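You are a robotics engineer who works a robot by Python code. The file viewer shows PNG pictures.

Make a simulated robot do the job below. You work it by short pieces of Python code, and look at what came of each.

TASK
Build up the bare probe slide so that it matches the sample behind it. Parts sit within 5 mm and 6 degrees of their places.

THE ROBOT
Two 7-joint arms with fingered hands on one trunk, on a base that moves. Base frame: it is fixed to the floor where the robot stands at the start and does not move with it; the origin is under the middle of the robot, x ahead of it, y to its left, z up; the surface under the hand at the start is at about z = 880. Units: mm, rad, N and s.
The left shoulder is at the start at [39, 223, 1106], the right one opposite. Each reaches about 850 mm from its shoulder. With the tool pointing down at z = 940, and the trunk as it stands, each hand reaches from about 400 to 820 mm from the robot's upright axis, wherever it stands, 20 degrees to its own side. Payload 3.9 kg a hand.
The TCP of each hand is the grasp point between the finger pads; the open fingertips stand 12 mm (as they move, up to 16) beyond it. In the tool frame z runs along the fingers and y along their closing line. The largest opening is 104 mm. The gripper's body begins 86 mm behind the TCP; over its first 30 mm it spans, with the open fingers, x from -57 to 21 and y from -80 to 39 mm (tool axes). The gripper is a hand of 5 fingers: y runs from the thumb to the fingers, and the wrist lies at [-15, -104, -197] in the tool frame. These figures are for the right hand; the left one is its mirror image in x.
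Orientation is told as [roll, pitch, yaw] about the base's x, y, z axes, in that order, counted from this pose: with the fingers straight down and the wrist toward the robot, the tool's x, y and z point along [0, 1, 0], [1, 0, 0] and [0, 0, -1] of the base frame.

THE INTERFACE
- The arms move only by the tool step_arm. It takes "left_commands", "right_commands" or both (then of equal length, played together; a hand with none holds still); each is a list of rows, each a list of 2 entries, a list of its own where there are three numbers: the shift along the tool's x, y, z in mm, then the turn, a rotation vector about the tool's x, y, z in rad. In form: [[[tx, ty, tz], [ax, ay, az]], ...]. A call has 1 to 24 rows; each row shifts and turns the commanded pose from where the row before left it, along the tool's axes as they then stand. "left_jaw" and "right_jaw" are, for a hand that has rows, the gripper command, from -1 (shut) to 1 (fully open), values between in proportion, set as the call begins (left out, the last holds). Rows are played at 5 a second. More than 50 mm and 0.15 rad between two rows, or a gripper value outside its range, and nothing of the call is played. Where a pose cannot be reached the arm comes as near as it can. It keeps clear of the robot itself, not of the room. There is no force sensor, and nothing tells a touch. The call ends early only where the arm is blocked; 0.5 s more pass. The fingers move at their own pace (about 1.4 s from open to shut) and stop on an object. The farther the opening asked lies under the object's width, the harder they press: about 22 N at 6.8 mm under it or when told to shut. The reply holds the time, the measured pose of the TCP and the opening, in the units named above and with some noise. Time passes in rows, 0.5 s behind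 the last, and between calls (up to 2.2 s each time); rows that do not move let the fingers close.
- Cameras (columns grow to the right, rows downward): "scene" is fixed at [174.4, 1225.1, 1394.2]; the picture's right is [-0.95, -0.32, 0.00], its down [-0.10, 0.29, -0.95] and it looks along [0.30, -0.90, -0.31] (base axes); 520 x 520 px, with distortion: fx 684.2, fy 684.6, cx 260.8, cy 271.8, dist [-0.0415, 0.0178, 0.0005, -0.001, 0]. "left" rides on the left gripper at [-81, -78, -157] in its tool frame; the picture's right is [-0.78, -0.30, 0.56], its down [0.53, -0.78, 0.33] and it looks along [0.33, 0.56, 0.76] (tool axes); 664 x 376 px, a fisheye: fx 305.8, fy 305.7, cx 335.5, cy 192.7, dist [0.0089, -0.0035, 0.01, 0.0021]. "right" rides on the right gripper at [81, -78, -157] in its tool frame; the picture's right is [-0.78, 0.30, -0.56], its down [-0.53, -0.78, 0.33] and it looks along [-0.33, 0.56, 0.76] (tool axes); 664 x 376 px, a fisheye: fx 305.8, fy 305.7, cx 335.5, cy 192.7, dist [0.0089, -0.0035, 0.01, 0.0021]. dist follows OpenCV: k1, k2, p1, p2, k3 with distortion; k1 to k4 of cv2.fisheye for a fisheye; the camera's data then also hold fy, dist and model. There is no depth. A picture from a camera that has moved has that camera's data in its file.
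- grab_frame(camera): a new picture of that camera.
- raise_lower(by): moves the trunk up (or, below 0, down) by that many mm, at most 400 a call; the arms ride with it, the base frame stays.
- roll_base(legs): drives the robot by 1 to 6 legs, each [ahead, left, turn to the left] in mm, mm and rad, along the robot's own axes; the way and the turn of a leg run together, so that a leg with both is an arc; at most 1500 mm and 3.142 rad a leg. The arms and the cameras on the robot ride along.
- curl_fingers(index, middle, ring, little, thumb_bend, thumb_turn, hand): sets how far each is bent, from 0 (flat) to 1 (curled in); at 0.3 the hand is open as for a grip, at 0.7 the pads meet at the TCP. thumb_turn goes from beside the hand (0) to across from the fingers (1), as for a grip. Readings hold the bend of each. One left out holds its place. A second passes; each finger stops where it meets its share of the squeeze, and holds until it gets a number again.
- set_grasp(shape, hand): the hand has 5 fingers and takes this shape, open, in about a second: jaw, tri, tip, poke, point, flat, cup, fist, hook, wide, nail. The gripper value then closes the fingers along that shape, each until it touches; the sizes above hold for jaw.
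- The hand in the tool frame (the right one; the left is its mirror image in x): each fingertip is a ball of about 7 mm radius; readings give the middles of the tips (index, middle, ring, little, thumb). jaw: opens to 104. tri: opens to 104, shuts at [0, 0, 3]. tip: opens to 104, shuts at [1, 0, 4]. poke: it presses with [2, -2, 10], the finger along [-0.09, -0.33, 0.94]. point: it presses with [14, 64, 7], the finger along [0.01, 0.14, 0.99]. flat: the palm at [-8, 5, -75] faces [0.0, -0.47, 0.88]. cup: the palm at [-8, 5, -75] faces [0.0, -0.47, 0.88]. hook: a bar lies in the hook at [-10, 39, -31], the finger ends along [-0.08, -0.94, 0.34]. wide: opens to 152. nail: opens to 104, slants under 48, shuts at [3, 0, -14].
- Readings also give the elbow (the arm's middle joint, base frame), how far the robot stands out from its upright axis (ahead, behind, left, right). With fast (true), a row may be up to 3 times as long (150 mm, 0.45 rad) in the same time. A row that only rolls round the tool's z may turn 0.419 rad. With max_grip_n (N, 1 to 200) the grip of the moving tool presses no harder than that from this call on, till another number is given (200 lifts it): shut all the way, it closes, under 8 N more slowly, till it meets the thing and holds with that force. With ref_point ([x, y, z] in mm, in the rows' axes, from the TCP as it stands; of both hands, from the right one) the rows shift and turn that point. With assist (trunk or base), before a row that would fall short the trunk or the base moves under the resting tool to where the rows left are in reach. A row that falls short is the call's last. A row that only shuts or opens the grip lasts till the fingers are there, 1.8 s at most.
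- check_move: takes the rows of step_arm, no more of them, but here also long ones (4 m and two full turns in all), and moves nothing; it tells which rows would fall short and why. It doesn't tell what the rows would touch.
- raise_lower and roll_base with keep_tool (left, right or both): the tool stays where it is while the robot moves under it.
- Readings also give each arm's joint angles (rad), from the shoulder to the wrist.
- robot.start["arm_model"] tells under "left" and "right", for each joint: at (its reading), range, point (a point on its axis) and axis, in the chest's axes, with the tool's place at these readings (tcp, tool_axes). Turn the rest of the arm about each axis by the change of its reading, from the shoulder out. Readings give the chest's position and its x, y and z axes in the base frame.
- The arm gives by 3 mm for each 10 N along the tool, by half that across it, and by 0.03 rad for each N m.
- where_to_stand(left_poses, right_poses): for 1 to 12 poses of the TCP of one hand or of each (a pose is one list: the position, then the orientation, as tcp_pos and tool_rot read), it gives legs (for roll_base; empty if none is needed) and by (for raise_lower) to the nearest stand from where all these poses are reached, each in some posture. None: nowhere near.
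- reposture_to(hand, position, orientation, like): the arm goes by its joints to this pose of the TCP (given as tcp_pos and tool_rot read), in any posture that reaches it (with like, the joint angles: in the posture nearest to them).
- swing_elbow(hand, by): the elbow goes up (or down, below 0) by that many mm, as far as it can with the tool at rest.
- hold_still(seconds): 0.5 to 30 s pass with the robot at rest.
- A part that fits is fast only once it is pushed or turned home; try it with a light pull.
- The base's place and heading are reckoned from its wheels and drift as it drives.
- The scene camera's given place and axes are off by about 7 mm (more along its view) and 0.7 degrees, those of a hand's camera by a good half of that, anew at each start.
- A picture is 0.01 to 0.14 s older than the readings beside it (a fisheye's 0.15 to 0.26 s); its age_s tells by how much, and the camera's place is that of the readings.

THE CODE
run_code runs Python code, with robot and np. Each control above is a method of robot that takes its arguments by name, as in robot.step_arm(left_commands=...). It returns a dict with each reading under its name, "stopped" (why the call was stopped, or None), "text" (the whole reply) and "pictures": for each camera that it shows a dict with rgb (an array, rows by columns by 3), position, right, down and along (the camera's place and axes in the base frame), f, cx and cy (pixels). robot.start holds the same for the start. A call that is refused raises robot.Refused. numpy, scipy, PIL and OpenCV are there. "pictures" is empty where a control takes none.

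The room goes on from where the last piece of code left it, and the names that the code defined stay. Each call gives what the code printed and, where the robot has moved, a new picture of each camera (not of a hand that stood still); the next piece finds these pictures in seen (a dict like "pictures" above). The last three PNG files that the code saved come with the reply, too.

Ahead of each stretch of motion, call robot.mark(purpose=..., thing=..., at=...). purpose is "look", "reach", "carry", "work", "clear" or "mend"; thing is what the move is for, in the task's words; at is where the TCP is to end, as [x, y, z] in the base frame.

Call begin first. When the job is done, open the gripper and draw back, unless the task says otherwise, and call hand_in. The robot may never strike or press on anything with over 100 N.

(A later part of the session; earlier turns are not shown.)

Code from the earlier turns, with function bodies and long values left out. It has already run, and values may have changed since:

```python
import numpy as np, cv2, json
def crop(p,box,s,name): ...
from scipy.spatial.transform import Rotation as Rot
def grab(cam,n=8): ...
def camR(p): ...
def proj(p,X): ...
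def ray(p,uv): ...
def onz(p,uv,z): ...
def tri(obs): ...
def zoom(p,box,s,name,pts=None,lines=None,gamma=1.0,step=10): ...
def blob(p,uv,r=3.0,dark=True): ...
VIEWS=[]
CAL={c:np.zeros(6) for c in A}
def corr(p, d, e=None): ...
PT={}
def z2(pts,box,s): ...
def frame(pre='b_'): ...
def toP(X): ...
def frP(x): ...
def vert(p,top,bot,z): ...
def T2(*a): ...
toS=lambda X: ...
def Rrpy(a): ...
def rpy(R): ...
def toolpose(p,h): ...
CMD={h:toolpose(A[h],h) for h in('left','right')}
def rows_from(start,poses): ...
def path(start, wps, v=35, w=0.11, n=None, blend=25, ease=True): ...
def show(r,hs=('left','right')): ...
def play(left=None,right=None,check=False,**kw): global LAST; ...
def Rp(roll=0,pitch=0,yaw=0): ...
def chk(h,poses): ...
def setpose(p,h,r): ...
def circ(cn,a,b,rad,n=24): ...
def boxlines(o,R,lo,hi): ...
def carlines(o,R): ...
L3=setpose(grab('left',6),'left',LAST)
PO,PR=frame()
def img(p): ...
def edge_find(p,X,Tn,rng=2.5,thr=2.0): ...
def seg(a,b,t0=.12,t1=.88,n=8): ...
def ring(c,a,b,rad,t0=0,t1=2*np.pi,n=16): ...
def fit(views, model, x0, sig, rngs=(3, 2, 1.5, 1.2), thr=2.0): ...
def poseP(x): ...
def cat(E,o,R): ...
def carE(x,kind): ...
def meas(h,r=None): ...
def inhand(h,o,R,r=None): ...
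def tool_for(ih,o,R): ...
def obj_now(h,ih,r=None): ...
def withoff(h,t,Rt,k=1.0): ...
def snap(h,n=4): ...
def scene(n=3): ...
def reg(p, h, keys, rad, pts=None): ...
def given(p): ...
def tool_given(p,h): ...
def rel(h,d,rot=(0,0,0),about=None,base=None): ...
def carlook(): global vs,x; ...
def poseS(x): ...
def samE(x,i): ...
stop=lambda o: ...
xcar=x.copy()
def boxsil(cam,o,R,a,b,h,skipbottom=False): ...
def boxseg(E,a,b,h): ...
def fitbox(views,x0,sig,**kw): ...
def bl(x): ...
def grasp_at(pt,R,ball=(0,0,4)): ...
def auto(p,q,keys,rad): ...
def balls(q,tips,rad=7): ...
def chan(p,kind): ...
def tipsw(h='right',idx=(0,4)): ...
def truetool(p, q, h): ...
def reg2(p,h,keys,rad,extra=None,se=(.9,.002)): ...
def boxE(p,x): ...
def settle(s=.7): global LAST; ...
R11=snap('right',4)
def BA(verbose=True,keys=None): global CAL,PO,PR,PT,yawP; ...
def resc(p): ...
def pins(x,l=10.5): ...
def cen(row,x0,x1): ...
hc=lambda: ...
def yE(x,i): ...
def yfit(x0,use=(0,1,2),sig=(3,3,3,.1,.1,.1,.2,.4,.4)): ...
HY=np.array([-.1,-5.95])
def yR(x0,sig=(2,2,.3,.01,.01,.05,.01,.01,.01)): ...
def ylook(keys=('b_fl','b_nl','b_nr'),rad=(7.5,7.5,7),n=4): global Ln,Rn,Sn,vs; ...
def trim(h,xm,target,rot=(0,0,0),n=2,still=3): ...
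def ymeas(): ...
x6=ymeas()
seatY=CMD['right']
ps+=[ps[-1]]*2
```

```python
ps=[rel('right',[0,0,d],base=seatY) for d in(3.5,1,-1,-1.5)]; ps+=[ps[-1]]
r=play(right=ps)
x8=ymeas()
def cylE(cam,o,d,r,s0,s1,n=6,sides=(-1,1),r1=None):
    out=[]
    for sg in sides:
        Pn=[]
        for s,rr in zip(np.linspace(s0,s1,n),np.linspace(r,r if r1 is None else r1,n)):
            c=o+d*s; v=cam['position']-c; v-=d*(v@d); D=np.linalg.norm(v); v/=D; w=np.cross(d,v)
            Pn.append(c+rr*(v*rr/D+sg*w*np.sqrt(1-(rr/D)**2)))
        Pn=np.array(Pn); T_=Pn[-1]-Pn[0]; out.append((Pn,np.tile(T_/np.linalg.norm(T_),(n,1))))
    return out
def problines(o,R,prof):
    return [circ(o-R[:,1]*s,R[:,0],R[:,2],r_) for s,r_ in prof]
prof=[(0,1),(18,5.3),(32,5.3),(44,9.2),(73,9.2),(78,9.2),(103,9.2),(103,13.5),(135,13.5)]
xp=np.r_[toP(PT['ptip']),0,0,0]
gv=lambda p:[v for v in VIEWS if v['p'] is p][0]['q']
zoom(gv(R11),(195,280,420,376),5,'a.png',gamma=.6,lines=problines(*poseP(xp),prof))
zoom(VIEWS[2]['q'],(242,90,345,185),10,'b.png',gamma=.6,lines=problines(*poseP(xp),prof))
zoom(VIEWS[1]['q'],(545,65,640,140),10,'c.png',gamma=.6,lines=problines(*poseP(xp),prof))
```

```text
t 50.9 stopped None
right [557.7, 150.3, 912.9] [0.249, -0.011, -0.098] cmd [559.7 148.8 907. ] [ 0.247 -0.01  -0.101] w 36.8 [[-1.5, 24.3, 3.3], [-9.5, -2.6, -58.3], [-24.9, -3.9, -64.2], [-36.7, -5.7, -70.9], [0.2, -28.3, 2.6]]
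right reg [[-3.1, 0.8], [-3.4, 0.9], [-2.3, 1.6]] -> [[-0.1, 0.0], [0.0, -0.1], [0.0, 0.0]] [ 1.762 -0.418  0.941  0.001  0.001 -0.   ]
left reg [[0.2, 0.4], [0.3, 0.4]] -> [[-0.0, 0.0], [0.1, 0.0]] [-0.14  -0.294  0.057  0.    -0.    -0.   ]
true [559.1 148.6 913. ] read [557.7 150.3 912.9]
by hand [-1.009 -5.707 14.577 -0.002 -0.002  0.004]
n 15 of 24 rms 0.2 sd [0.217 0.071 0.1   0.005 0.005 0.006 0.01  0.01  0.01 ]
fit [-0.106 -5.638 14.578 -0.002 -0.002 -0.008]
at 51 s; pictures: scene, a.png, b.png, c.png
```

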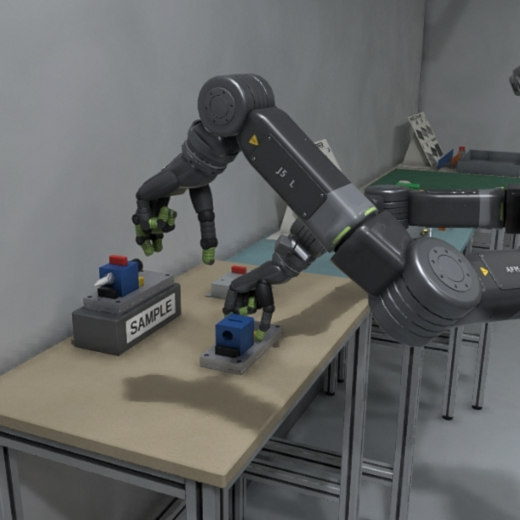

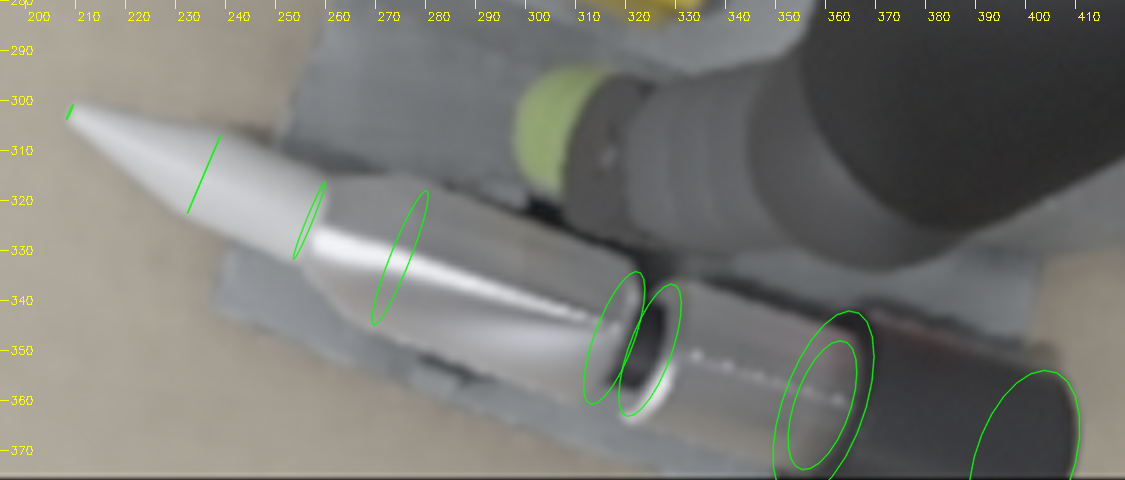

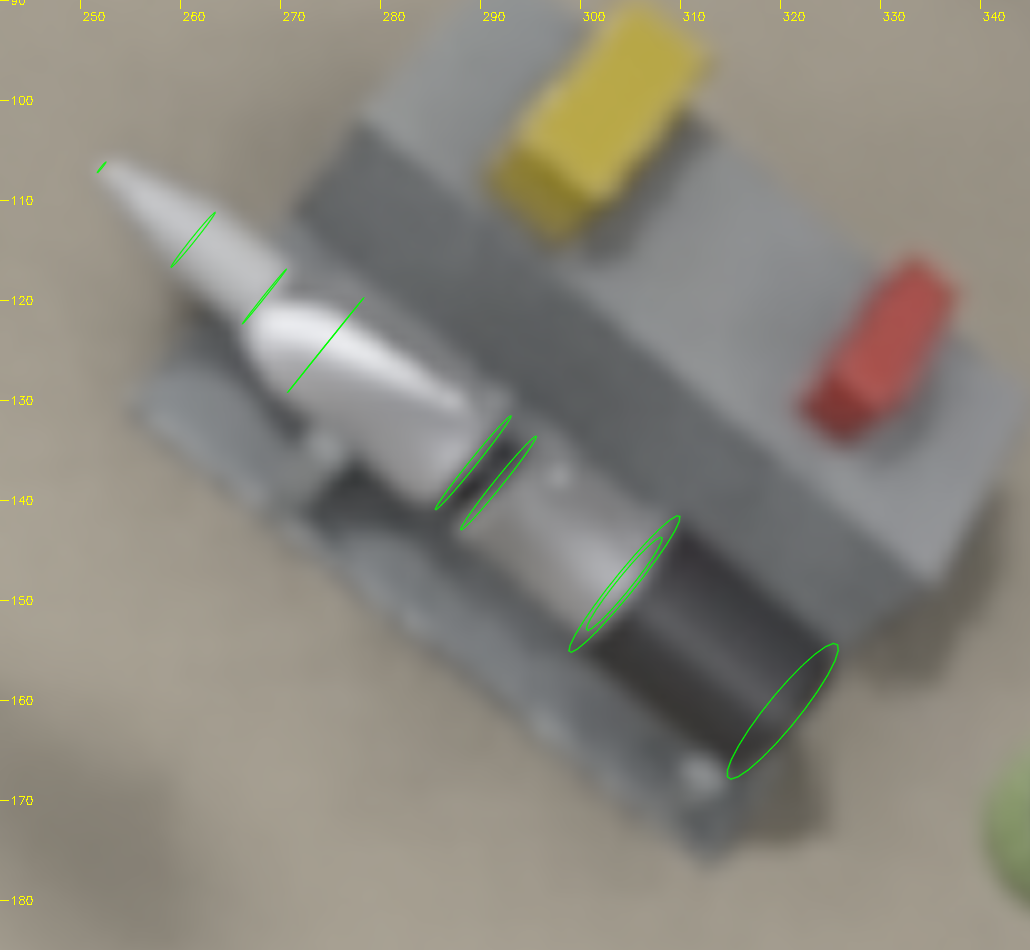

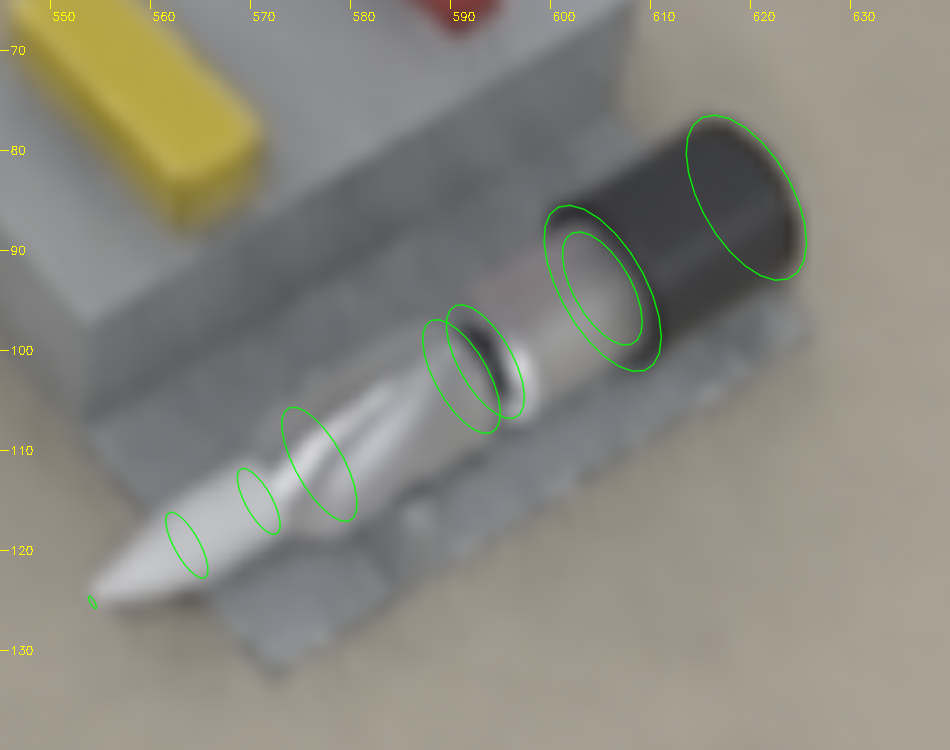

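```python
tipP=PT['ptip'].copy(); dP=PR[:,1].copy()
RPb=Rp(0,-.17)
print('hand leans to',(-RPb[:,2]).round(2))
gp=grasp_at(tipP-122*dP,RPb,(0,-.5,3.7))
up=frP([10,-45,115])
robot.mark(purpose='clear',thing='yellow stop',at=up.tolist())
p0,Rc=CMD['right']
ps=[rel('right',[0,0,1.5]),rel('right',[0,0,3])]
ps+=path(ps[-1],[(p0+PR@[0,-6,55],Rc),(up,Rp(.15,-.06))],v=28,blend=20)
r=play(right=ps,right_jaw=0.1,max_grip_n=16)
robot.mark(purpose='reach',thing='probe',at=gp.tolist())
LAST=robot.set_grasp(shape='tri',hand='right'); show(LAST,['right'])
off=np.array([1.5,-.5,-2.3])
ps=path(CMD['right'],[(gp+off+[-12,20,85],RPb),(gp+off+[-3,0,36],RPb)],v=32,blend=25); ps+=[ps[-1]]*2
print(play(right=ps,check=True))
r=play(right=ps,right_jaw=-0.27)
R14=snap('right',4); S14=scene(); L14=snap('left',4)
q=corr(R14,CAL['right'])
zoom(q,(180,130,420,350),4.5,'a.png',gamma=.6,lines=problines(*poseP(xp),prof)+balls(q,tipsw('right',(0,1,4))))
zoom(S14,(200,205,300,310),9,'b.png',gamma=.7)
```

```text
hand leans to [-0.17  0.01  0.99]
t 52.9 stopped None
right [562.4, 111.9, 1019.4] [0.148, -0.062, -0.084] cmd [ 563.3  110.5 1017.3] [ 0.15  -0.06  -0.086] w 58.4 [[-0.4, 35.3, 4.0], [-9.3, -3.8, -47.9], [-25.1, -7.1, -56.0], [-37.3, -7.8, -61.6], [-0.3, -37.4, 2.8]]
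t 53.8 stopped None
right [562.4, 112.1, 1019.2] [0.149, -0.062, -0.084] cmd [ 563.3  110.5 1017.3] [ 0.15  -0.06  -0.086] w 94.2 [[7.5, 58.0, 2.6], [-9.5, 51.6, 4.1], [-25.1, -7.1, -56.0], [-37.3, -7.8, -61.6], [-0.8, -60.1, 2.0]]
every row is in reach
right fingertips at the last pose, as now bent (base frame): [[685.0, -169.0, 955.0], [682.0, -186.0, 954.0], [607.0, -196.0, 1002.0], [604.0, -208.0, 1008.0], [568.0, -168.0, 936.0]]
t 57.3 stopped None
right [626.1, -172.4, 949.5] [0.002, -0.172, -0.085] cmd [ 626.8 -172.7  945.9] [ 0.    -0.17  -0.086] w 38.5 [[8.8, 26.0, 3.8], [-9.2, 26.3, 3.7], [-24.6, -7.3, -55.3], [-35.9, -7.7, -61.9], [-0.2, -27.1, 3.2]]
at 57 s; pictures: scene, right, a.png, b.png
```

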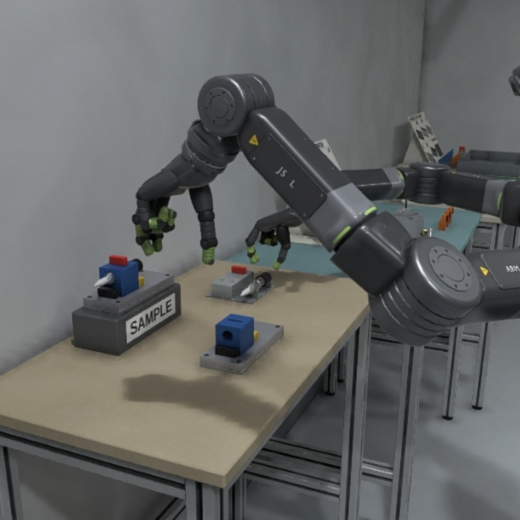

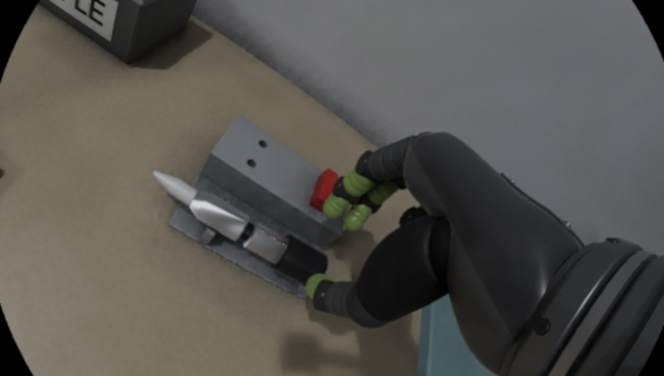

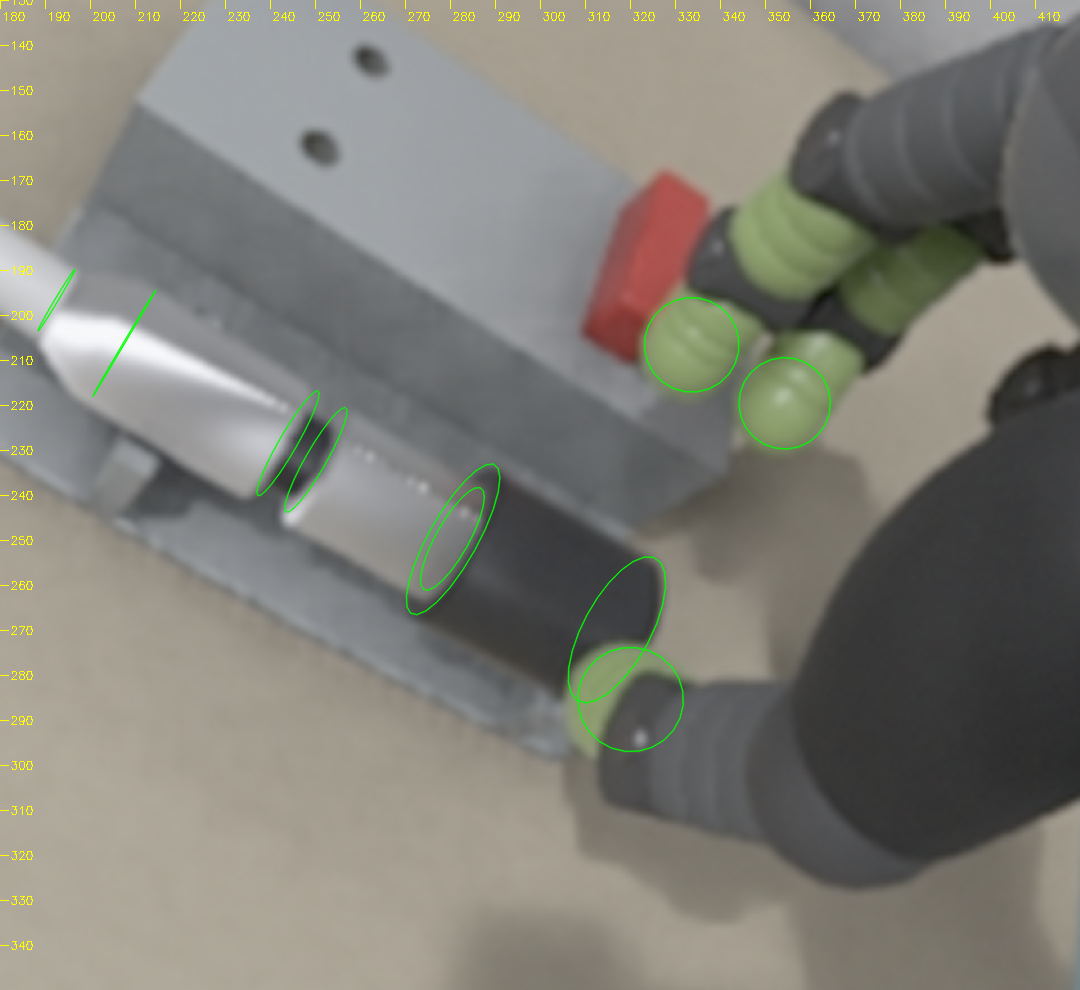

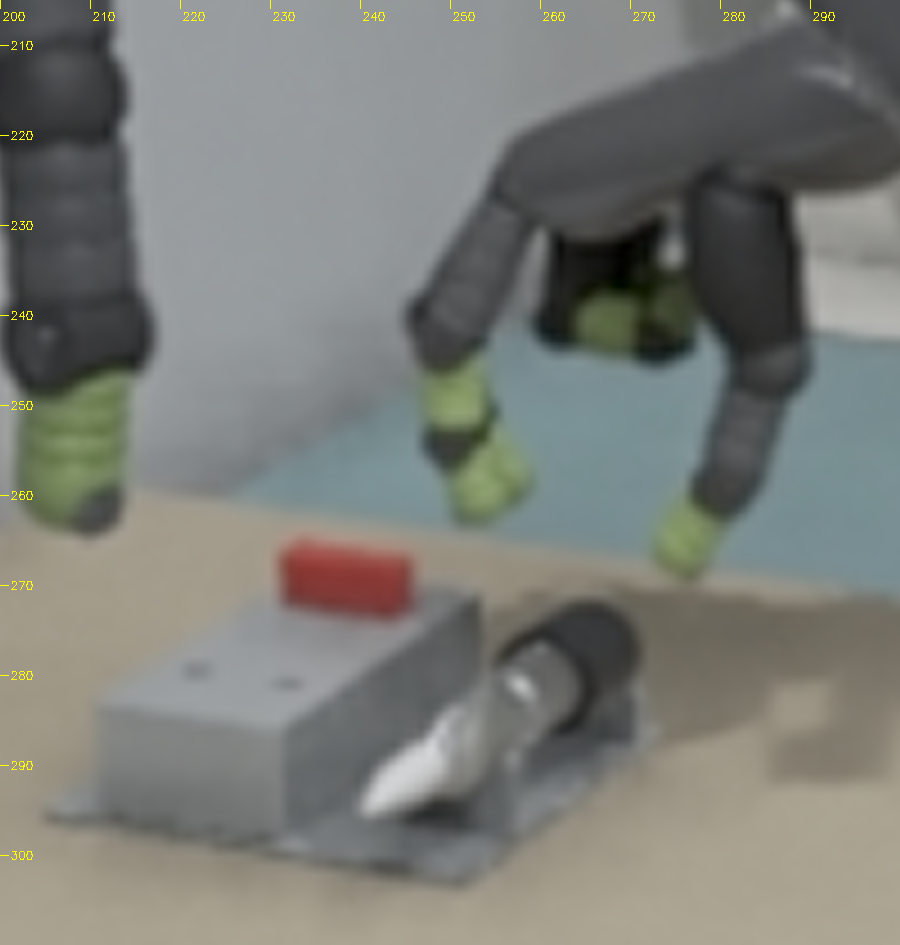

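```python
bx=(180,130)
o14=dict(ptip=(153.2,172.8),t_nl=z2((137,100),bx,4.5),t_nr=z2((737,462),bx,4.5),y_f=blob(R14,z2((372,61),bx,4.5),5.5),y_n=blob(R14,z2((321,149),bx,4.5),5.5))
del o14['t_nr']
zoom(q,(140,155,200,215),12,'c.png',gamma=.6,pts=[PT['ptip']])
VIEWS[0]['obs'].update(y_f=blob(S14,z2((196,670),(200,205),9),2.6),y_n=blob(S14,z2((289,684),(200,205),9),2.6))
VIEWS.append(dict(cam='right',p=R14,obs=o14,sig=(.8,.0015))); v14=VIEWS[-1]
BA(keys=['ptip','t_nl','y_f','y_n']); print(v14['e'].round(3))
def probE(cam,x,parts):
    o,R=poseP(x); d=-R[:,1]; rt,rb,rh,s1,s2=x[6:11]; E=[]
    for pt in parts:
        if pt=='cone': E+=cylE(cam,o,d,1+(rt-1)*3/18,3,15,5,r1=1+(rt-1)*15/18)
        if pt=='neck': E+=cylE(cam,o,d,rt,21,30,4)
        if pt=='body': E+=cylE(cam,o,d,rb,47,70,6)+cylE(cam,o,d,rb,82,98,4)
        if pt=='bodyN': E+=cylE(cam,o,d,rb,62,70,3,sides=(1,))+cylE(cam,o,d,rb,82,98,4,sides=(1,))
        if pt=='handle': E+=cylE(cam,o,d,rh,108,125,5)
        if pt in('end','sh'):
            c=o+d*(s2 if pt=='end' else s1); v=cam['position']-c; v-=d*(v@d); v/=np.linalg.norm(v); w=np.cross(d,v)
            front=((cam['position']-c)@d)<0
            if pt=='end': E.append(ring(c,v,w,rh,-.7,.8,5) if front else ring(c,-v,w,rh,-.7,.8,5))
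            else: E.append(ring(c,v,w,rb,-.7,.8,5) if front else ring(c,v,w,rh,-.7,.8,5))
    return np.concatenate([e[0] for e in E]),np.concatenate([e[1] for e in E])
pv=[v14['q'],gv(R11),VIEWS[1]['q'],VIEWS[2]['q'],resc(S14),gv(L3)]
pp=[('cone','neck','body','handle','end','sh'),('cone','neck','sh'),('cone','handle','end','sh'),('cone','handle','end','sh'),('cone','handle','end'),('cone','neck')]
xp=fit(pv,lambda x,i:probE(pv[i],x,pp[i]),[*toP(PT['ptip']),0,0,0,5.4,9.4,13,103.5,134.5],[2,.5,2,.03,.001,.03,1,.5,1,2,2],rngs=(2,1.5,1.2)); print(xp.round(3))
prof=[(0,1),(18,xp[6]),(32,xp[6]),(44,xp[7]),(73,xp[7]),(78.5,xp[7]),(xp[9],xp[7]),(xp[9],xp[8]),(xp[10],xp[8])]
zoom(pv[0],(140,155,345,305),5.5,'a.png',gamma=.6,lines=problines(*poseP(xp),prof))
print(toP(PT['t_nl']),toP(PT['t_nr']))
```

```text
cost 32.63398621895242 PO [557.3 156.1 902.1] -0.0864
scene [ 8.4 -0.  -6. ] [ 0.0053 -0.0027 -0.0077] sd [2.9 2.6 2.8] [0.0019 0.0021 0.0024]
left [0.6 0.3 2.6] [-0.0032  0.0022  0.0034] sd [1.3 1.5 1.7] [0.0019 0.0019 0.0016]
right [-1.9  1.8  1.3] [-0.0015  0.0035  0.0089] sd [1.3 1.5 1.7] [0.0017 0.0016 0.0016]
ptip [639.  -50.9 907.9] [  99.2 -199.2    5.8] [[0.2, -0.0], [-0.0, 1.3], [0.3, 0.2], [0.3, 0.0], [0.2, -0.1], [-0.0, -0.5]]
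t_nl [671.  -79.1 916.5] [ 133.5 -224.6   14.3] [[-0.4, -0.8], [0.1, 0.5], [0.1, -0.2], [-0.2, 0.1], [-0.0, -0.1], [0.1, 0.3]]
y_f [ 705.7 -111.1  916.3] [ 170.8 -253.4   14.1] [[0.1, 0.1], [0.0, -0.0]]
y_n [ 681.3 -109.   916.8] [ 146.3 -253.4   14.7] [[-0.2, -0.2], [-0.0, 0.1]]
[ 0.102 -0.468  0.047  0.     0.     0.   ]
n 181 of 184 rms 0.29 sd [0.081 0.186 0.152 0.003 0.001 0.002 0.053 0.07  0.08  0.213 0.271]
[  98.971 -199.321    6.87     0.012   -0.       0.007    5.771    9.961   13.174  102.918  135.473]
[ 133.50734943 -224.56878394   14.3476801 ] [ 134.99635857 -343.80170975   12.76276385]
at 57 s; pictures: c.png, a.png
```

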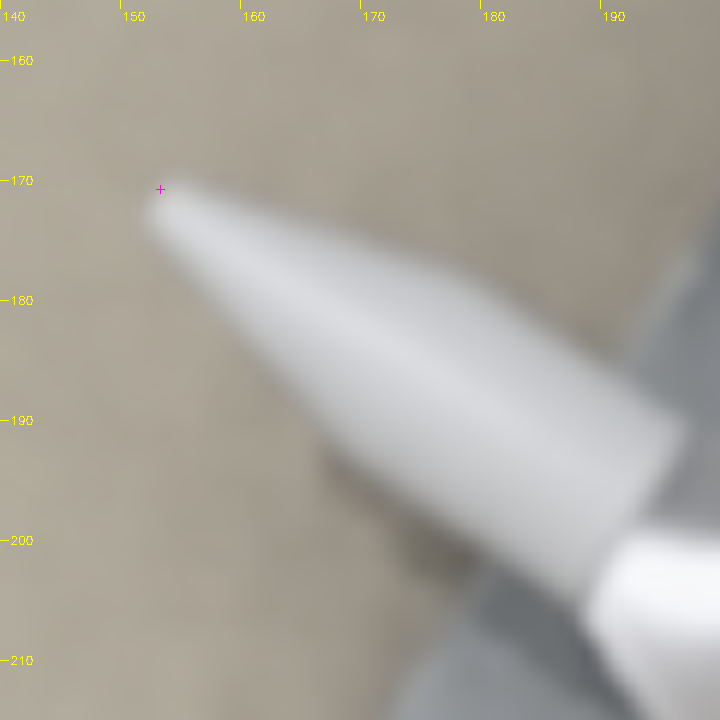

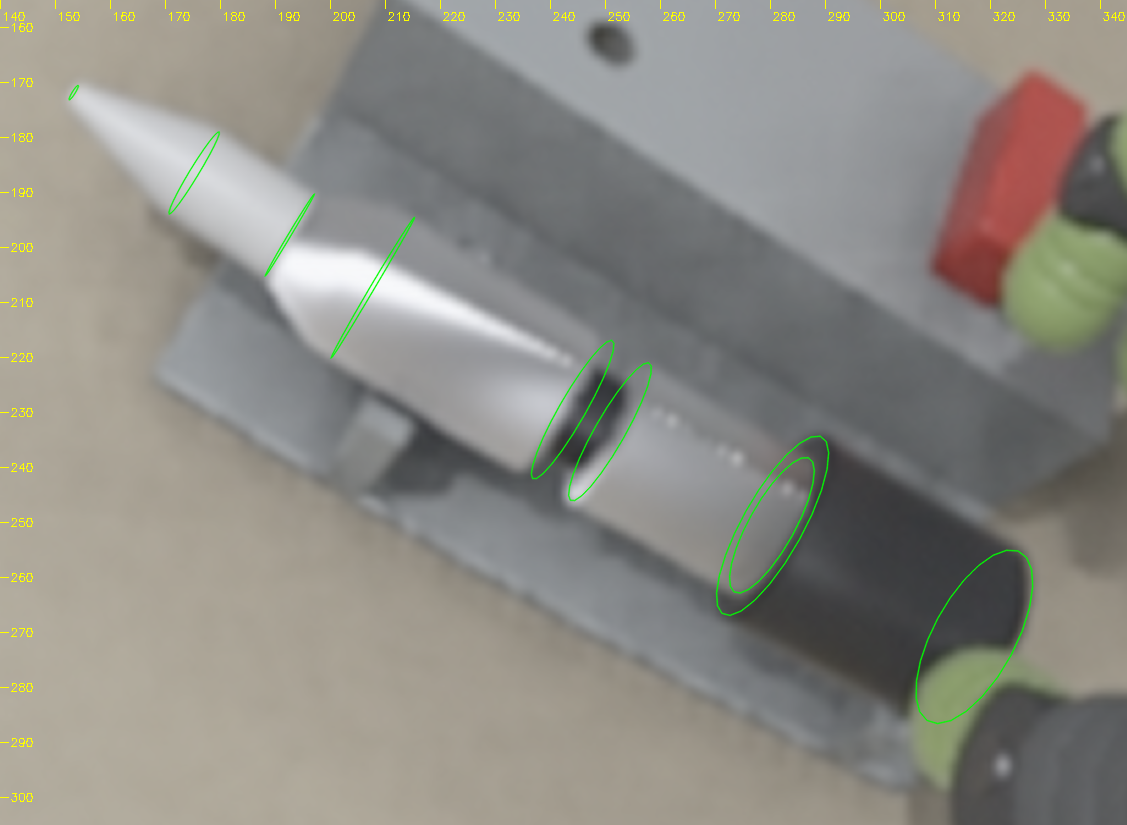

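```python
def trueoff(h,p,q,t,Rt):
    tt,RR=truetool(p,q,h); return t+(CMD[h][0]-tt),(CMD[h][1]@RR.T)@Rt
o,R=poseP(xp); gp=grasp_at(o-122*R[:,1],RPb,(0,-.4,3.7))
t,Rt=trueoff('right',R14,v14['q'],gp,RPb); print(gp,t)
ps=path(CMD['right'],[(t+[-2,0,18],Rt),(t,Rt)],v=9,blend=6); ps+=[ps[-1]]*3
r=play(right=ps,right_jaw=-0.35)
R15=snap('right',4); S15=scene()
q=corr(R15,CAL['right'])
q,o15=reg2(R15,'right',['y_f','y_n'],[6.5,6.5],extra=[(probE(q,xp,('cone','neck','bodyN','sh')),None)])
tt,RR=truetool(R15,q,'right'); tp=np.array(LAST['right_fingertips'])[[0,1,4]]@RR.T+tt; print(tt,(tp-o)@R)
zoom(q,(160,130,420,350),4.2,'a.png',gamma=.6,lines=problines(*poseP(xp),prof)+balls(q,tp))
zoom(S15,(220,225,300,310),11,'b.png',gamma=.7)
```

```text
[ 628.81804678 -172.59155817  911.25687675] [ 629.05829204 -173.03052843  907.41620827]
t 59.2 stopped None
right [626.4, -173.5, 909.9] [-0.002, -0.171, -0.086] cmd [ 629.1 -173.   907.4] [-0.002 -0.168 -0.087] w 33.7 [[9.0, 23.2, 4.1], [-8.5, 24.5, 3.5], [-24.6, -7.3, -55.3], [-36.7, -7.3, -61.9], [0.8, -24.7, 3.6]]
right reg [[-0.2, 0.7], [-0.4, 0.7]] -> [[0.1, -0.0], [-0.1, 0.0]] [ 0.19  -0.419  0.315  0.001  0.    -0.002]
[ 627.1236992  -173.58144629  910.13037871] [[  21.76185282 -114.2085893     2.37752944]
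 [  22.85356295 -131.69984257    3.45652341]
 [ -25.56355592 -122.28895173   -5.16656961]]
at 59 s; pictures: scene, right, a.png, b.png
```

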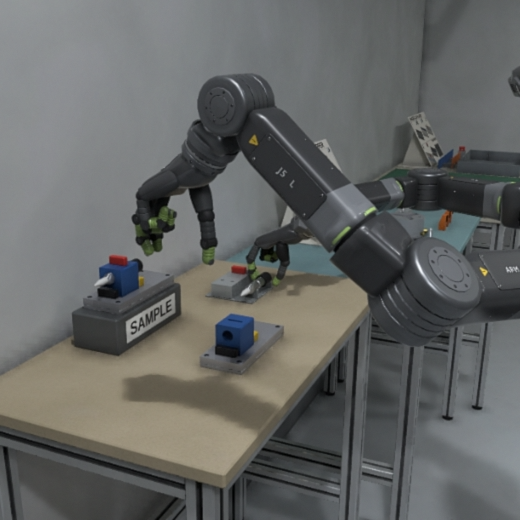

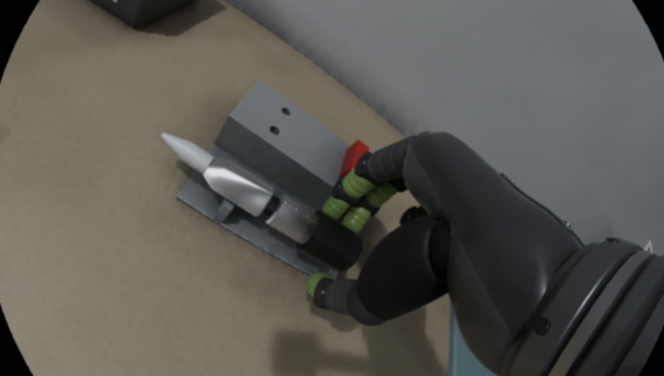

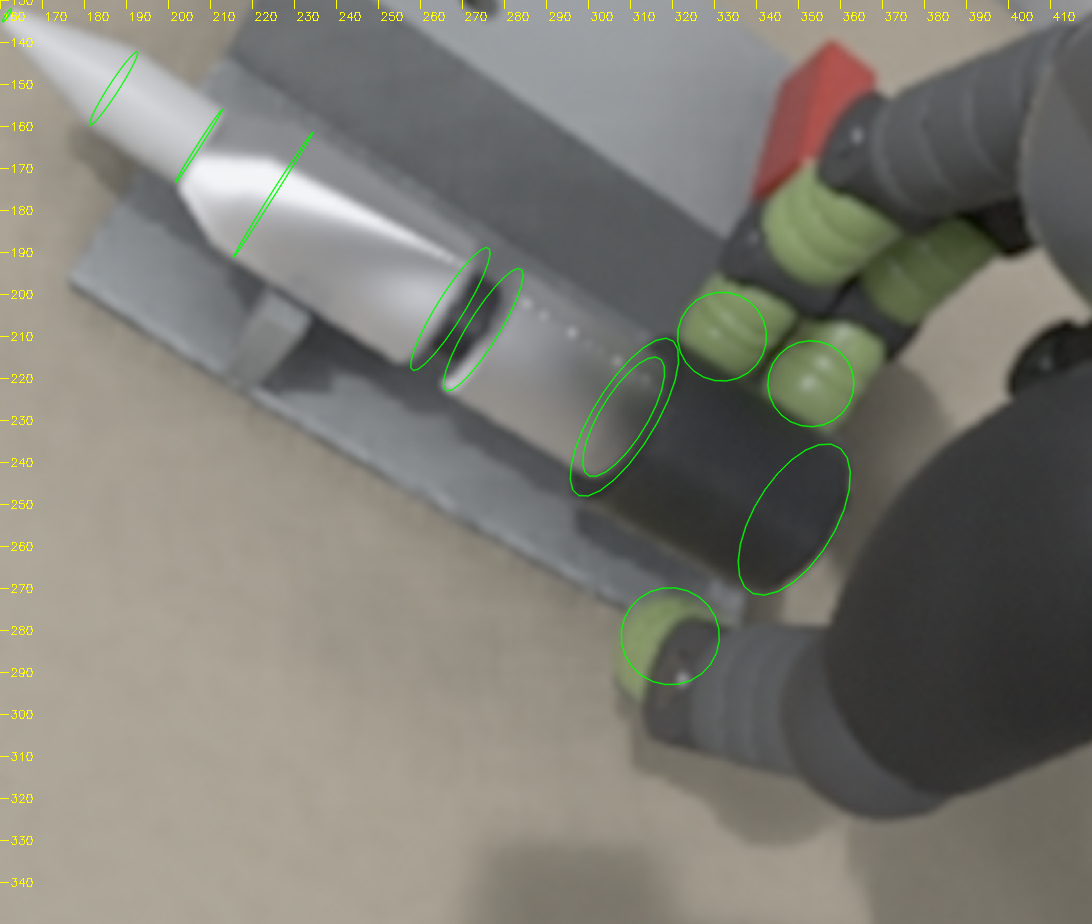

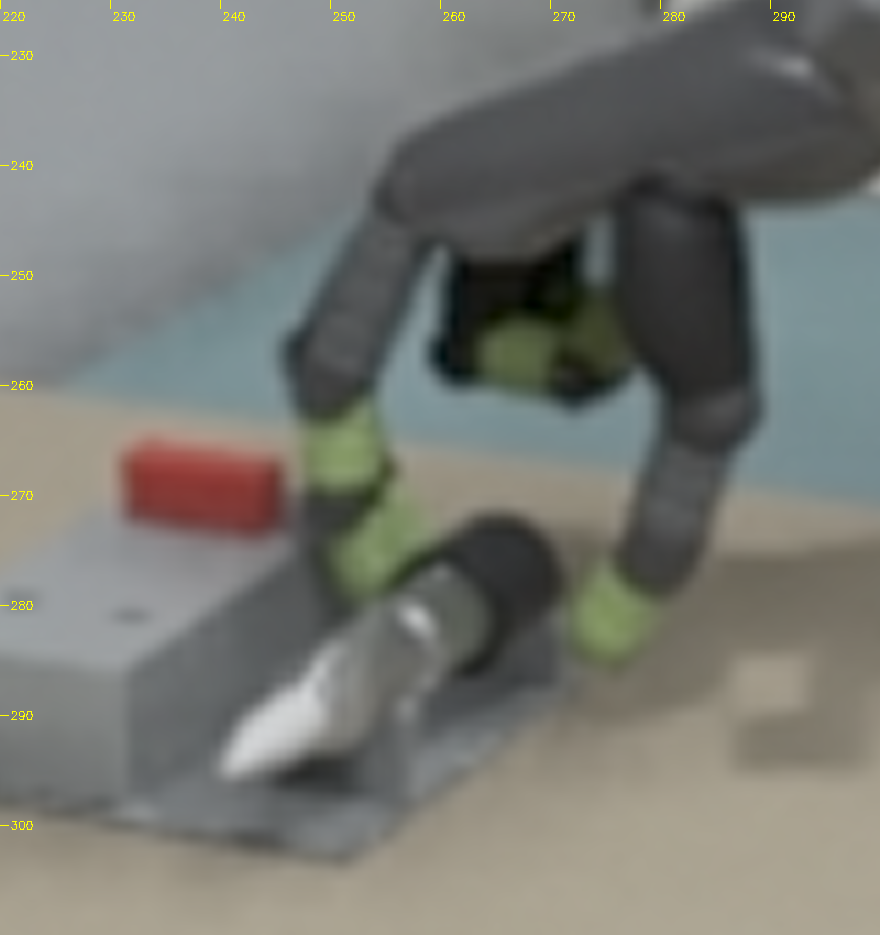

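```python
r=play(right=[rel('right',[1.2,.8,.9])])
r=play(right=[CMD['right']]*4,right_jaw=-1,max_grip_n=16)
R16=snap('right',4); S16=scene()
q,o16=reg2(R16,'right',['y_f','y_n'],[6.5,6.5])
pv=[q,S16]; pp=[('cone','neck','bodyN','sh'),('cone',)]
xq=fit(pv,lambda x,i:probE(pv[i],x,pp[i]),xp,[2,2,2,.03,.001,.03]+[.01]*5,rngs=(3,2,1.5,1.2)); print(xq[:6].round(3))
tt,RR=truetool(R16,q,'right'); tp=np.array(LAST['right_fingertips'])[[0,1,4]]@RR.T+tt; o,R=poseP(xq); print(tt,(tp-o)@R)
ihp=(RR.T@(o-tt),RR.T@R)
zoom(q,(150,120,420,350),4,'a.png',gamma=.6,lines=problines(*poseP(xq),prof)+balls(q,tp))
zoom(S16,(220,225,300,310),11,'b.png',gamma=.7)
```

```text
t 59.9 stopped None
right [628.2, -172.9, 910.8] [-0.002, -0.171, -0.084] cmd [ 630.3 -172.3  908.3] [-0.002 -0.168 -0.087] w 33.6 [[9.0, 23.2, 4.1], [-8.5, 24.5, 3.5], [-24.6, -7.3, -55.3], [-36.7, -7.3, -61.9], [0.8, -24.7, 3.6]]
t 61.6 stopped None
right [628.5, -172.5, 910.7] [-0.002, -0.171, -0.084] cmd [ 630.3 -172.3  908.3] [-0.002 -0.168 -0.087] w 21.0 [[8.8, 19.3, 3.5], [-9.1, 18.7, 4.4], [-24.1, -6.0, -63.6], [-36.4, -6.1, -68.9], [-0.5, -18.4, 3.0]]
right reg [[-0.4, 1.7], [-0.4, 1.8]] -> [[0.0, 0.0], [-0.0, 0.0]] [ 0.239 -1.039 -0.074  0.001  0.     0.   ]
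n 40 of 40 rms 0.22 sd [0.329 0.241 0.437 0.01  0.001 0.007 0.01  0.01  0.01  0.01  0.01 ]
[  99.025 -199.374    6.826    0.008    0.      -0.   ]
[ 629.3900587  -172.12673985  911.4320524 ] [[  20.68181287 -112.55464515    3.15630715]
 [  20.28829801 -130.46415577    2.33498189]
 [ -16.52634875 -122.00129012   -2.70403477]]
at 62 s; pictures: scene, right, a.png, b.png
```

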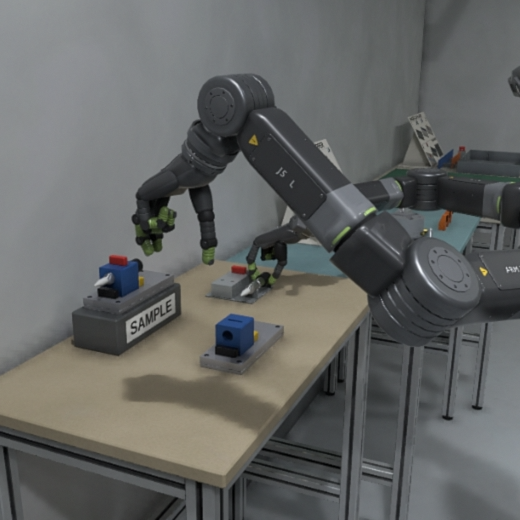

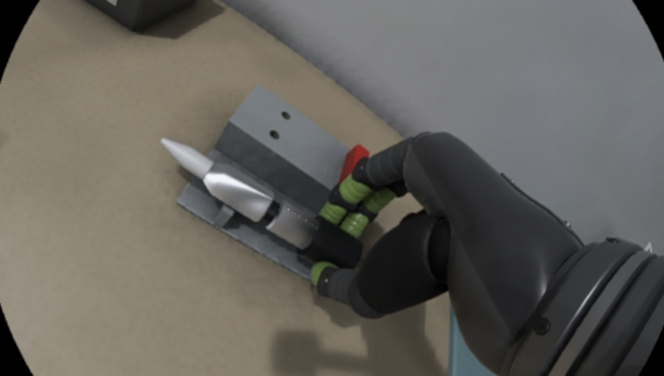

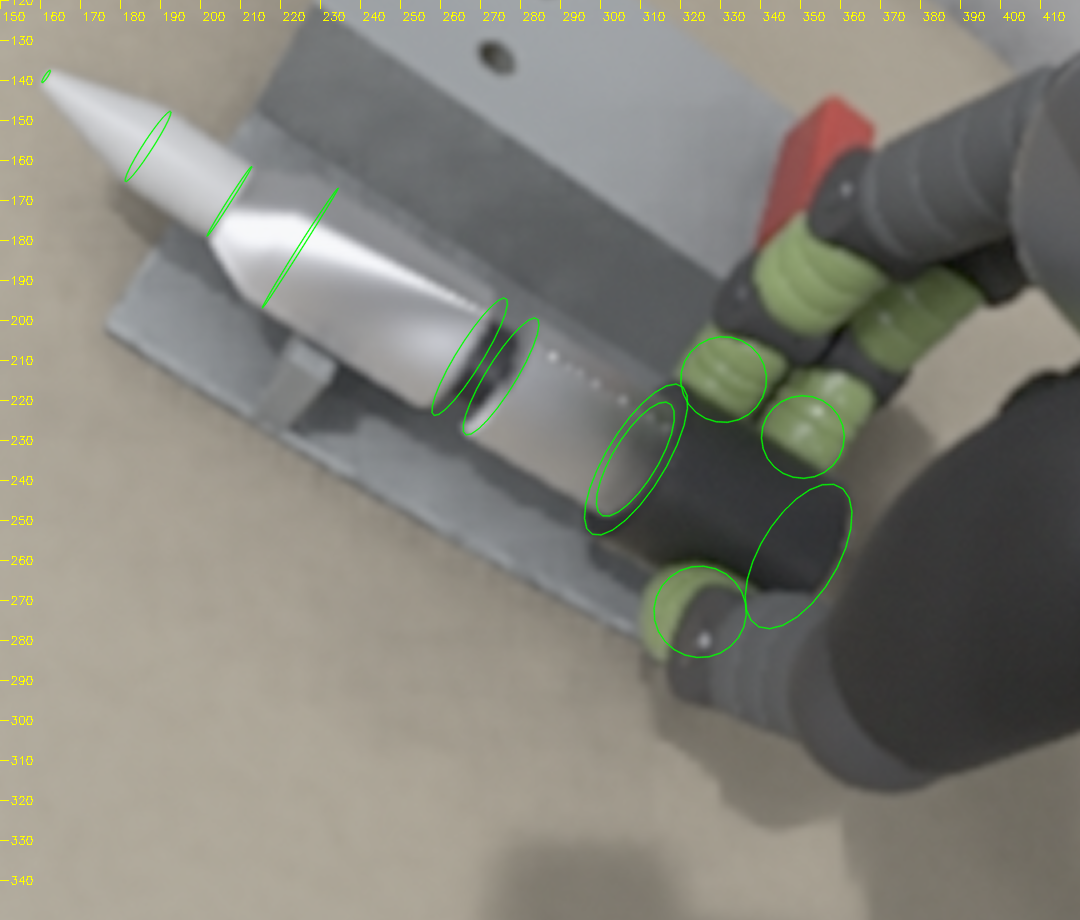

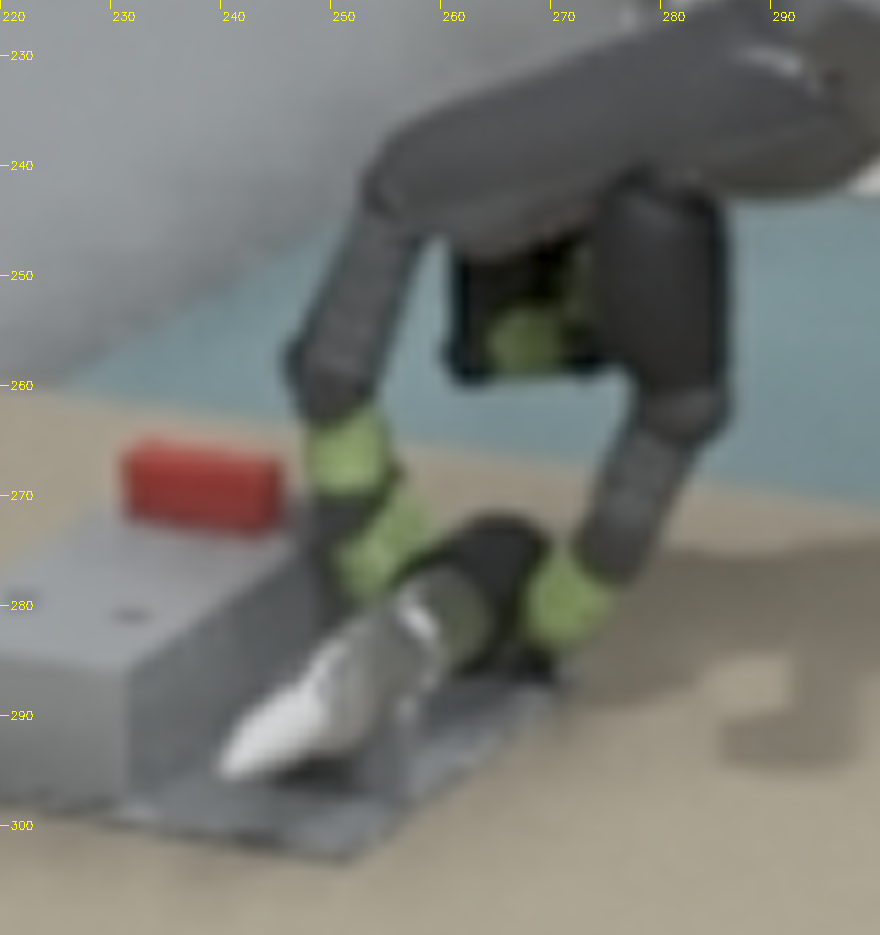

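```python
robot.mark(purpose='carry',thing='probe',at=tool_for(ihp,frP([0,-8,33.6]),PR)[0].tolist())
ps=[rel('right',[-d*.1,0,d]) for d in(1.5,5,10,16,21,24)]; ps+=[ps[-1]]*2
r=play(right=ps)
R17=snap('right',4); S17=scene()
q,o17=reg2(R17,'right',['y_f','y_n'],[6,6])
tt,RR=truetool(R17,q,'right')
def objx(tt,RR,ih): return np.r_[toP(tt+RR@ih[0]),Rot.from_matrix(PR.T@RR@ih[1]).as_rotvec()]
x0=np.r_[objx(tt,RR,ihp),xp[6:]]; print(x0[:6].round(3))
zoom(q,(140,110,420,350),4,'a.png',gamma=.6,lines=problines(*poseP(x0),prof))
zoom(S17,(220,225,300,310),11,'b.png',gamma=.7,lines=problines(*poseP(x0),prof))
```

```text
t 63.3 stopped None
right [625.8, -171.2, 934.7] [-0.003, -0.17, -0.086] cmd [ 627.9 -172.1  932.3] [-0.002 -0.168 -0.087] w 20.3 [[8.8, 19.3, 3.5], [-9.0, 18.5, 3.5], [-25.5, -4.6, -64.6], [-37.0, -6.4, -70.0], [-0.5, -18.4, 3.0]]
right reg [[-0.7, -0.0], [-0.7, -0.1]] -> [[-0.0, 0.0], [-0.0, -0.0]] [0.411 0.031 0.064 0.    0.    0.   ]
[  95.813 -199.179   30.167    0.006    0.001   -0.003]
at 63 s; pictures: scene, right, a.png, b.png
```

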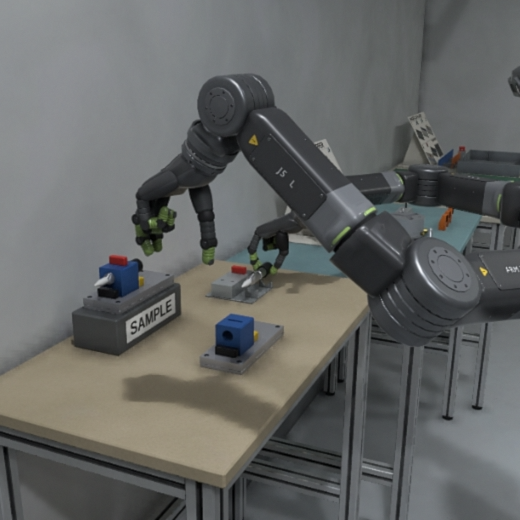

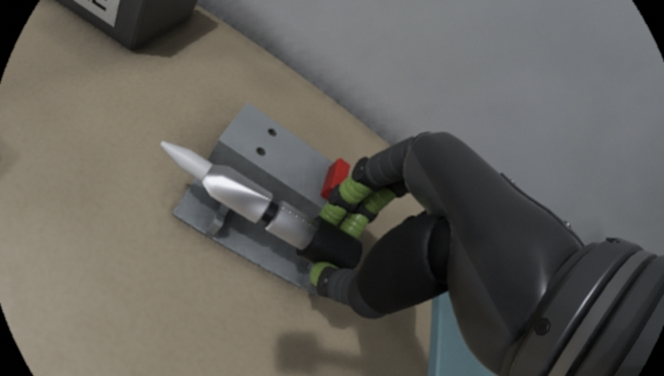

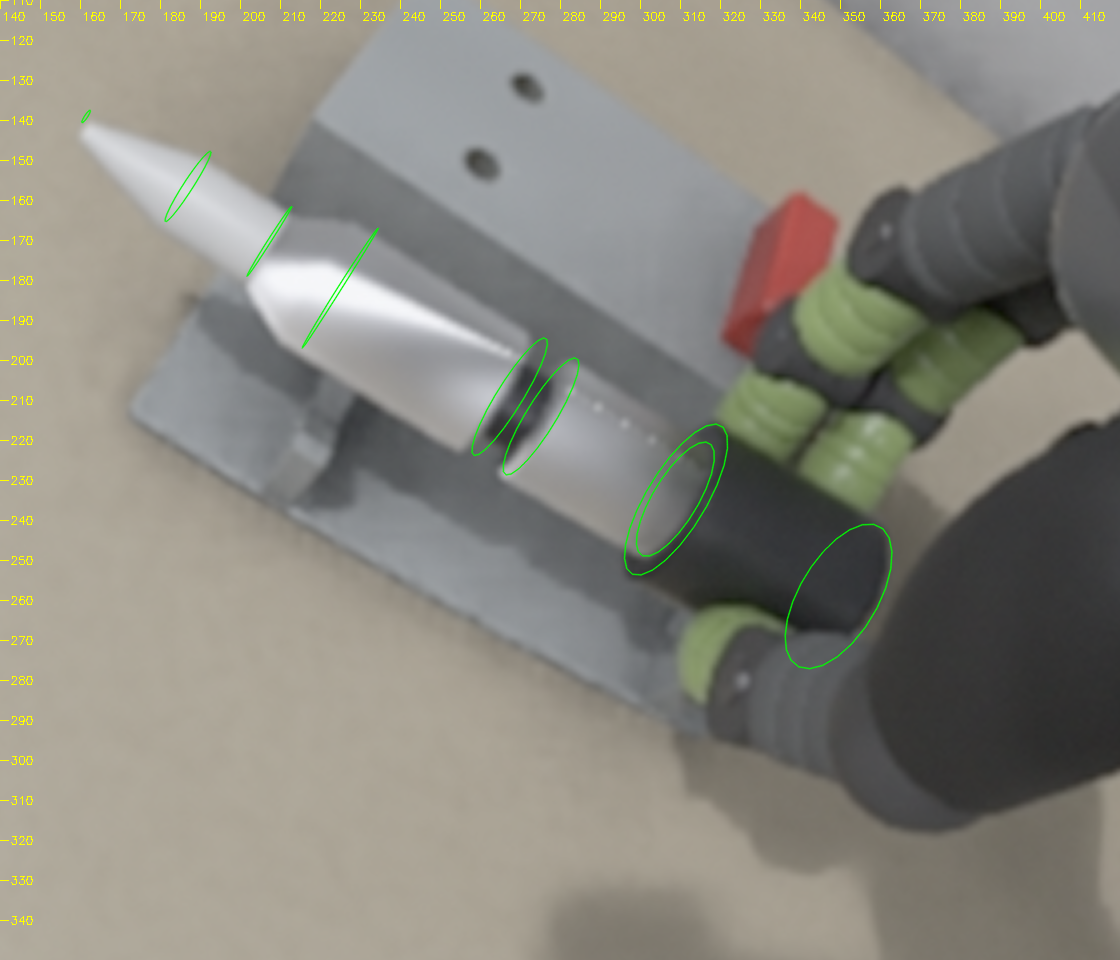

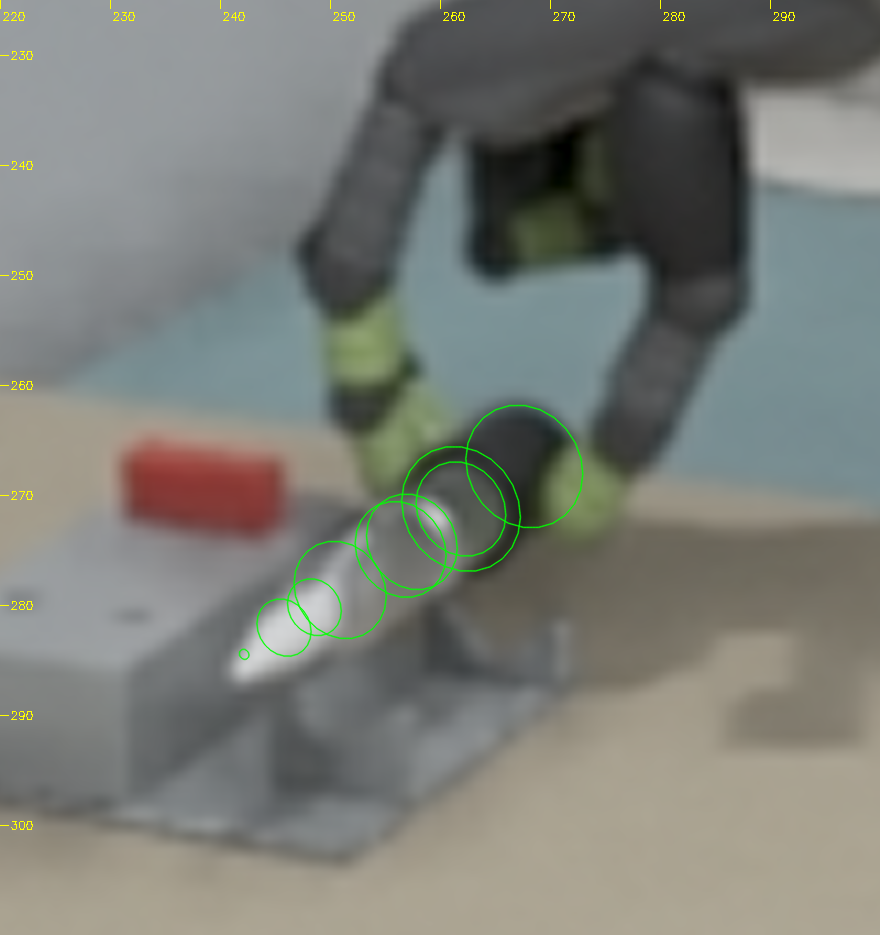

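```python
pv=[q,S17]; pp=[('cone','neck','bodyN','sh'),('cone','handle')]
x0[2]-=3; x0[3]-=.025
xq=fit(pv,lambda x,i:probE(pv[i],x,pp[i]),x0,[2,2,2,.03,.001,.03]+[.01]*5,rngs=(3,2,1.5,1.2)); print(xq[:6].round(3))
o,R=poseP(xq); ihp=(RR.T@(o-tt),RR.T@R)
t,Rt=trueoff('right',R17,q,*tool_for(ihp,frP([-.3,-12,33.6]),PR))
p0,Rc=CMD['right']
ps=path(CMD['right'],[(p0+PR@[-25,10,22],Rc),(t+PR@[5,-40,12],Rt),(t,Rt)],v=22,blend=25); ps+=[ps[-1]]*3
print(len(ps),play(right=ps,check=True))
r=play(right=ps)
R18=snap('right',5); S18=scene(4); L18=snap('left',4)
q=corr(R18,CAL['right'])
x0=np.r_[obj_now('right',ihp),xp[6:]]; print(x0[:6].round(3))
zoom(q,(60,40,400,320),3.3,'a.png',gamma=.6,lines=problines(*poseP(x0),prof)+carlines(*poseP(xcar)),pts=[PT[k] for k in PT if k[:2]=='b_'])
zoom(S18,(205,260,320,365),9,'b.png',gamma=.7)
zoom(corr(L18,CAL['left']),(520,20,664,180),6,'c.png',gamma=.7)
```

```text
n 50 of 50 rms 0.37 sd [0.354 0.172 0.453 0.008 0.001 0.006 0.011 0.01  0.01  0.01  0.01 ]
[  97.188 -198.913   25.773   -0.042    0.001   -0.025]
17 every row is in reach
right fingertips at the last pose, as now bent (base frame): [[569.0, 30.0, 937.0], [566.0, 12.0, 936.0], [531.0, -4.0, 999.0], [528.0, -16.0, 1003.0], [531.0, 23.0, 931.0]]
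t 66.8 stopped None
right [549.4, 20.6, 937.6] [0.042, -0.173, -0.073] cmd [550.   22.1 935. ] [ 0.04  -0.17  -0.069] w 20.2 [[8.8, 19.3, 3.5], [-9.0, 18.5, 3.5], [-25.5, -4.6, -64.6], [-37.0, -6.4, -70.0], [-0.5, -18.4, 3.0]]
[  1.876 -13.821  33.869   0.003  -0.001  -0.004]
at 67 s; pictures: scene, right, a.png, b.png, c.png
```

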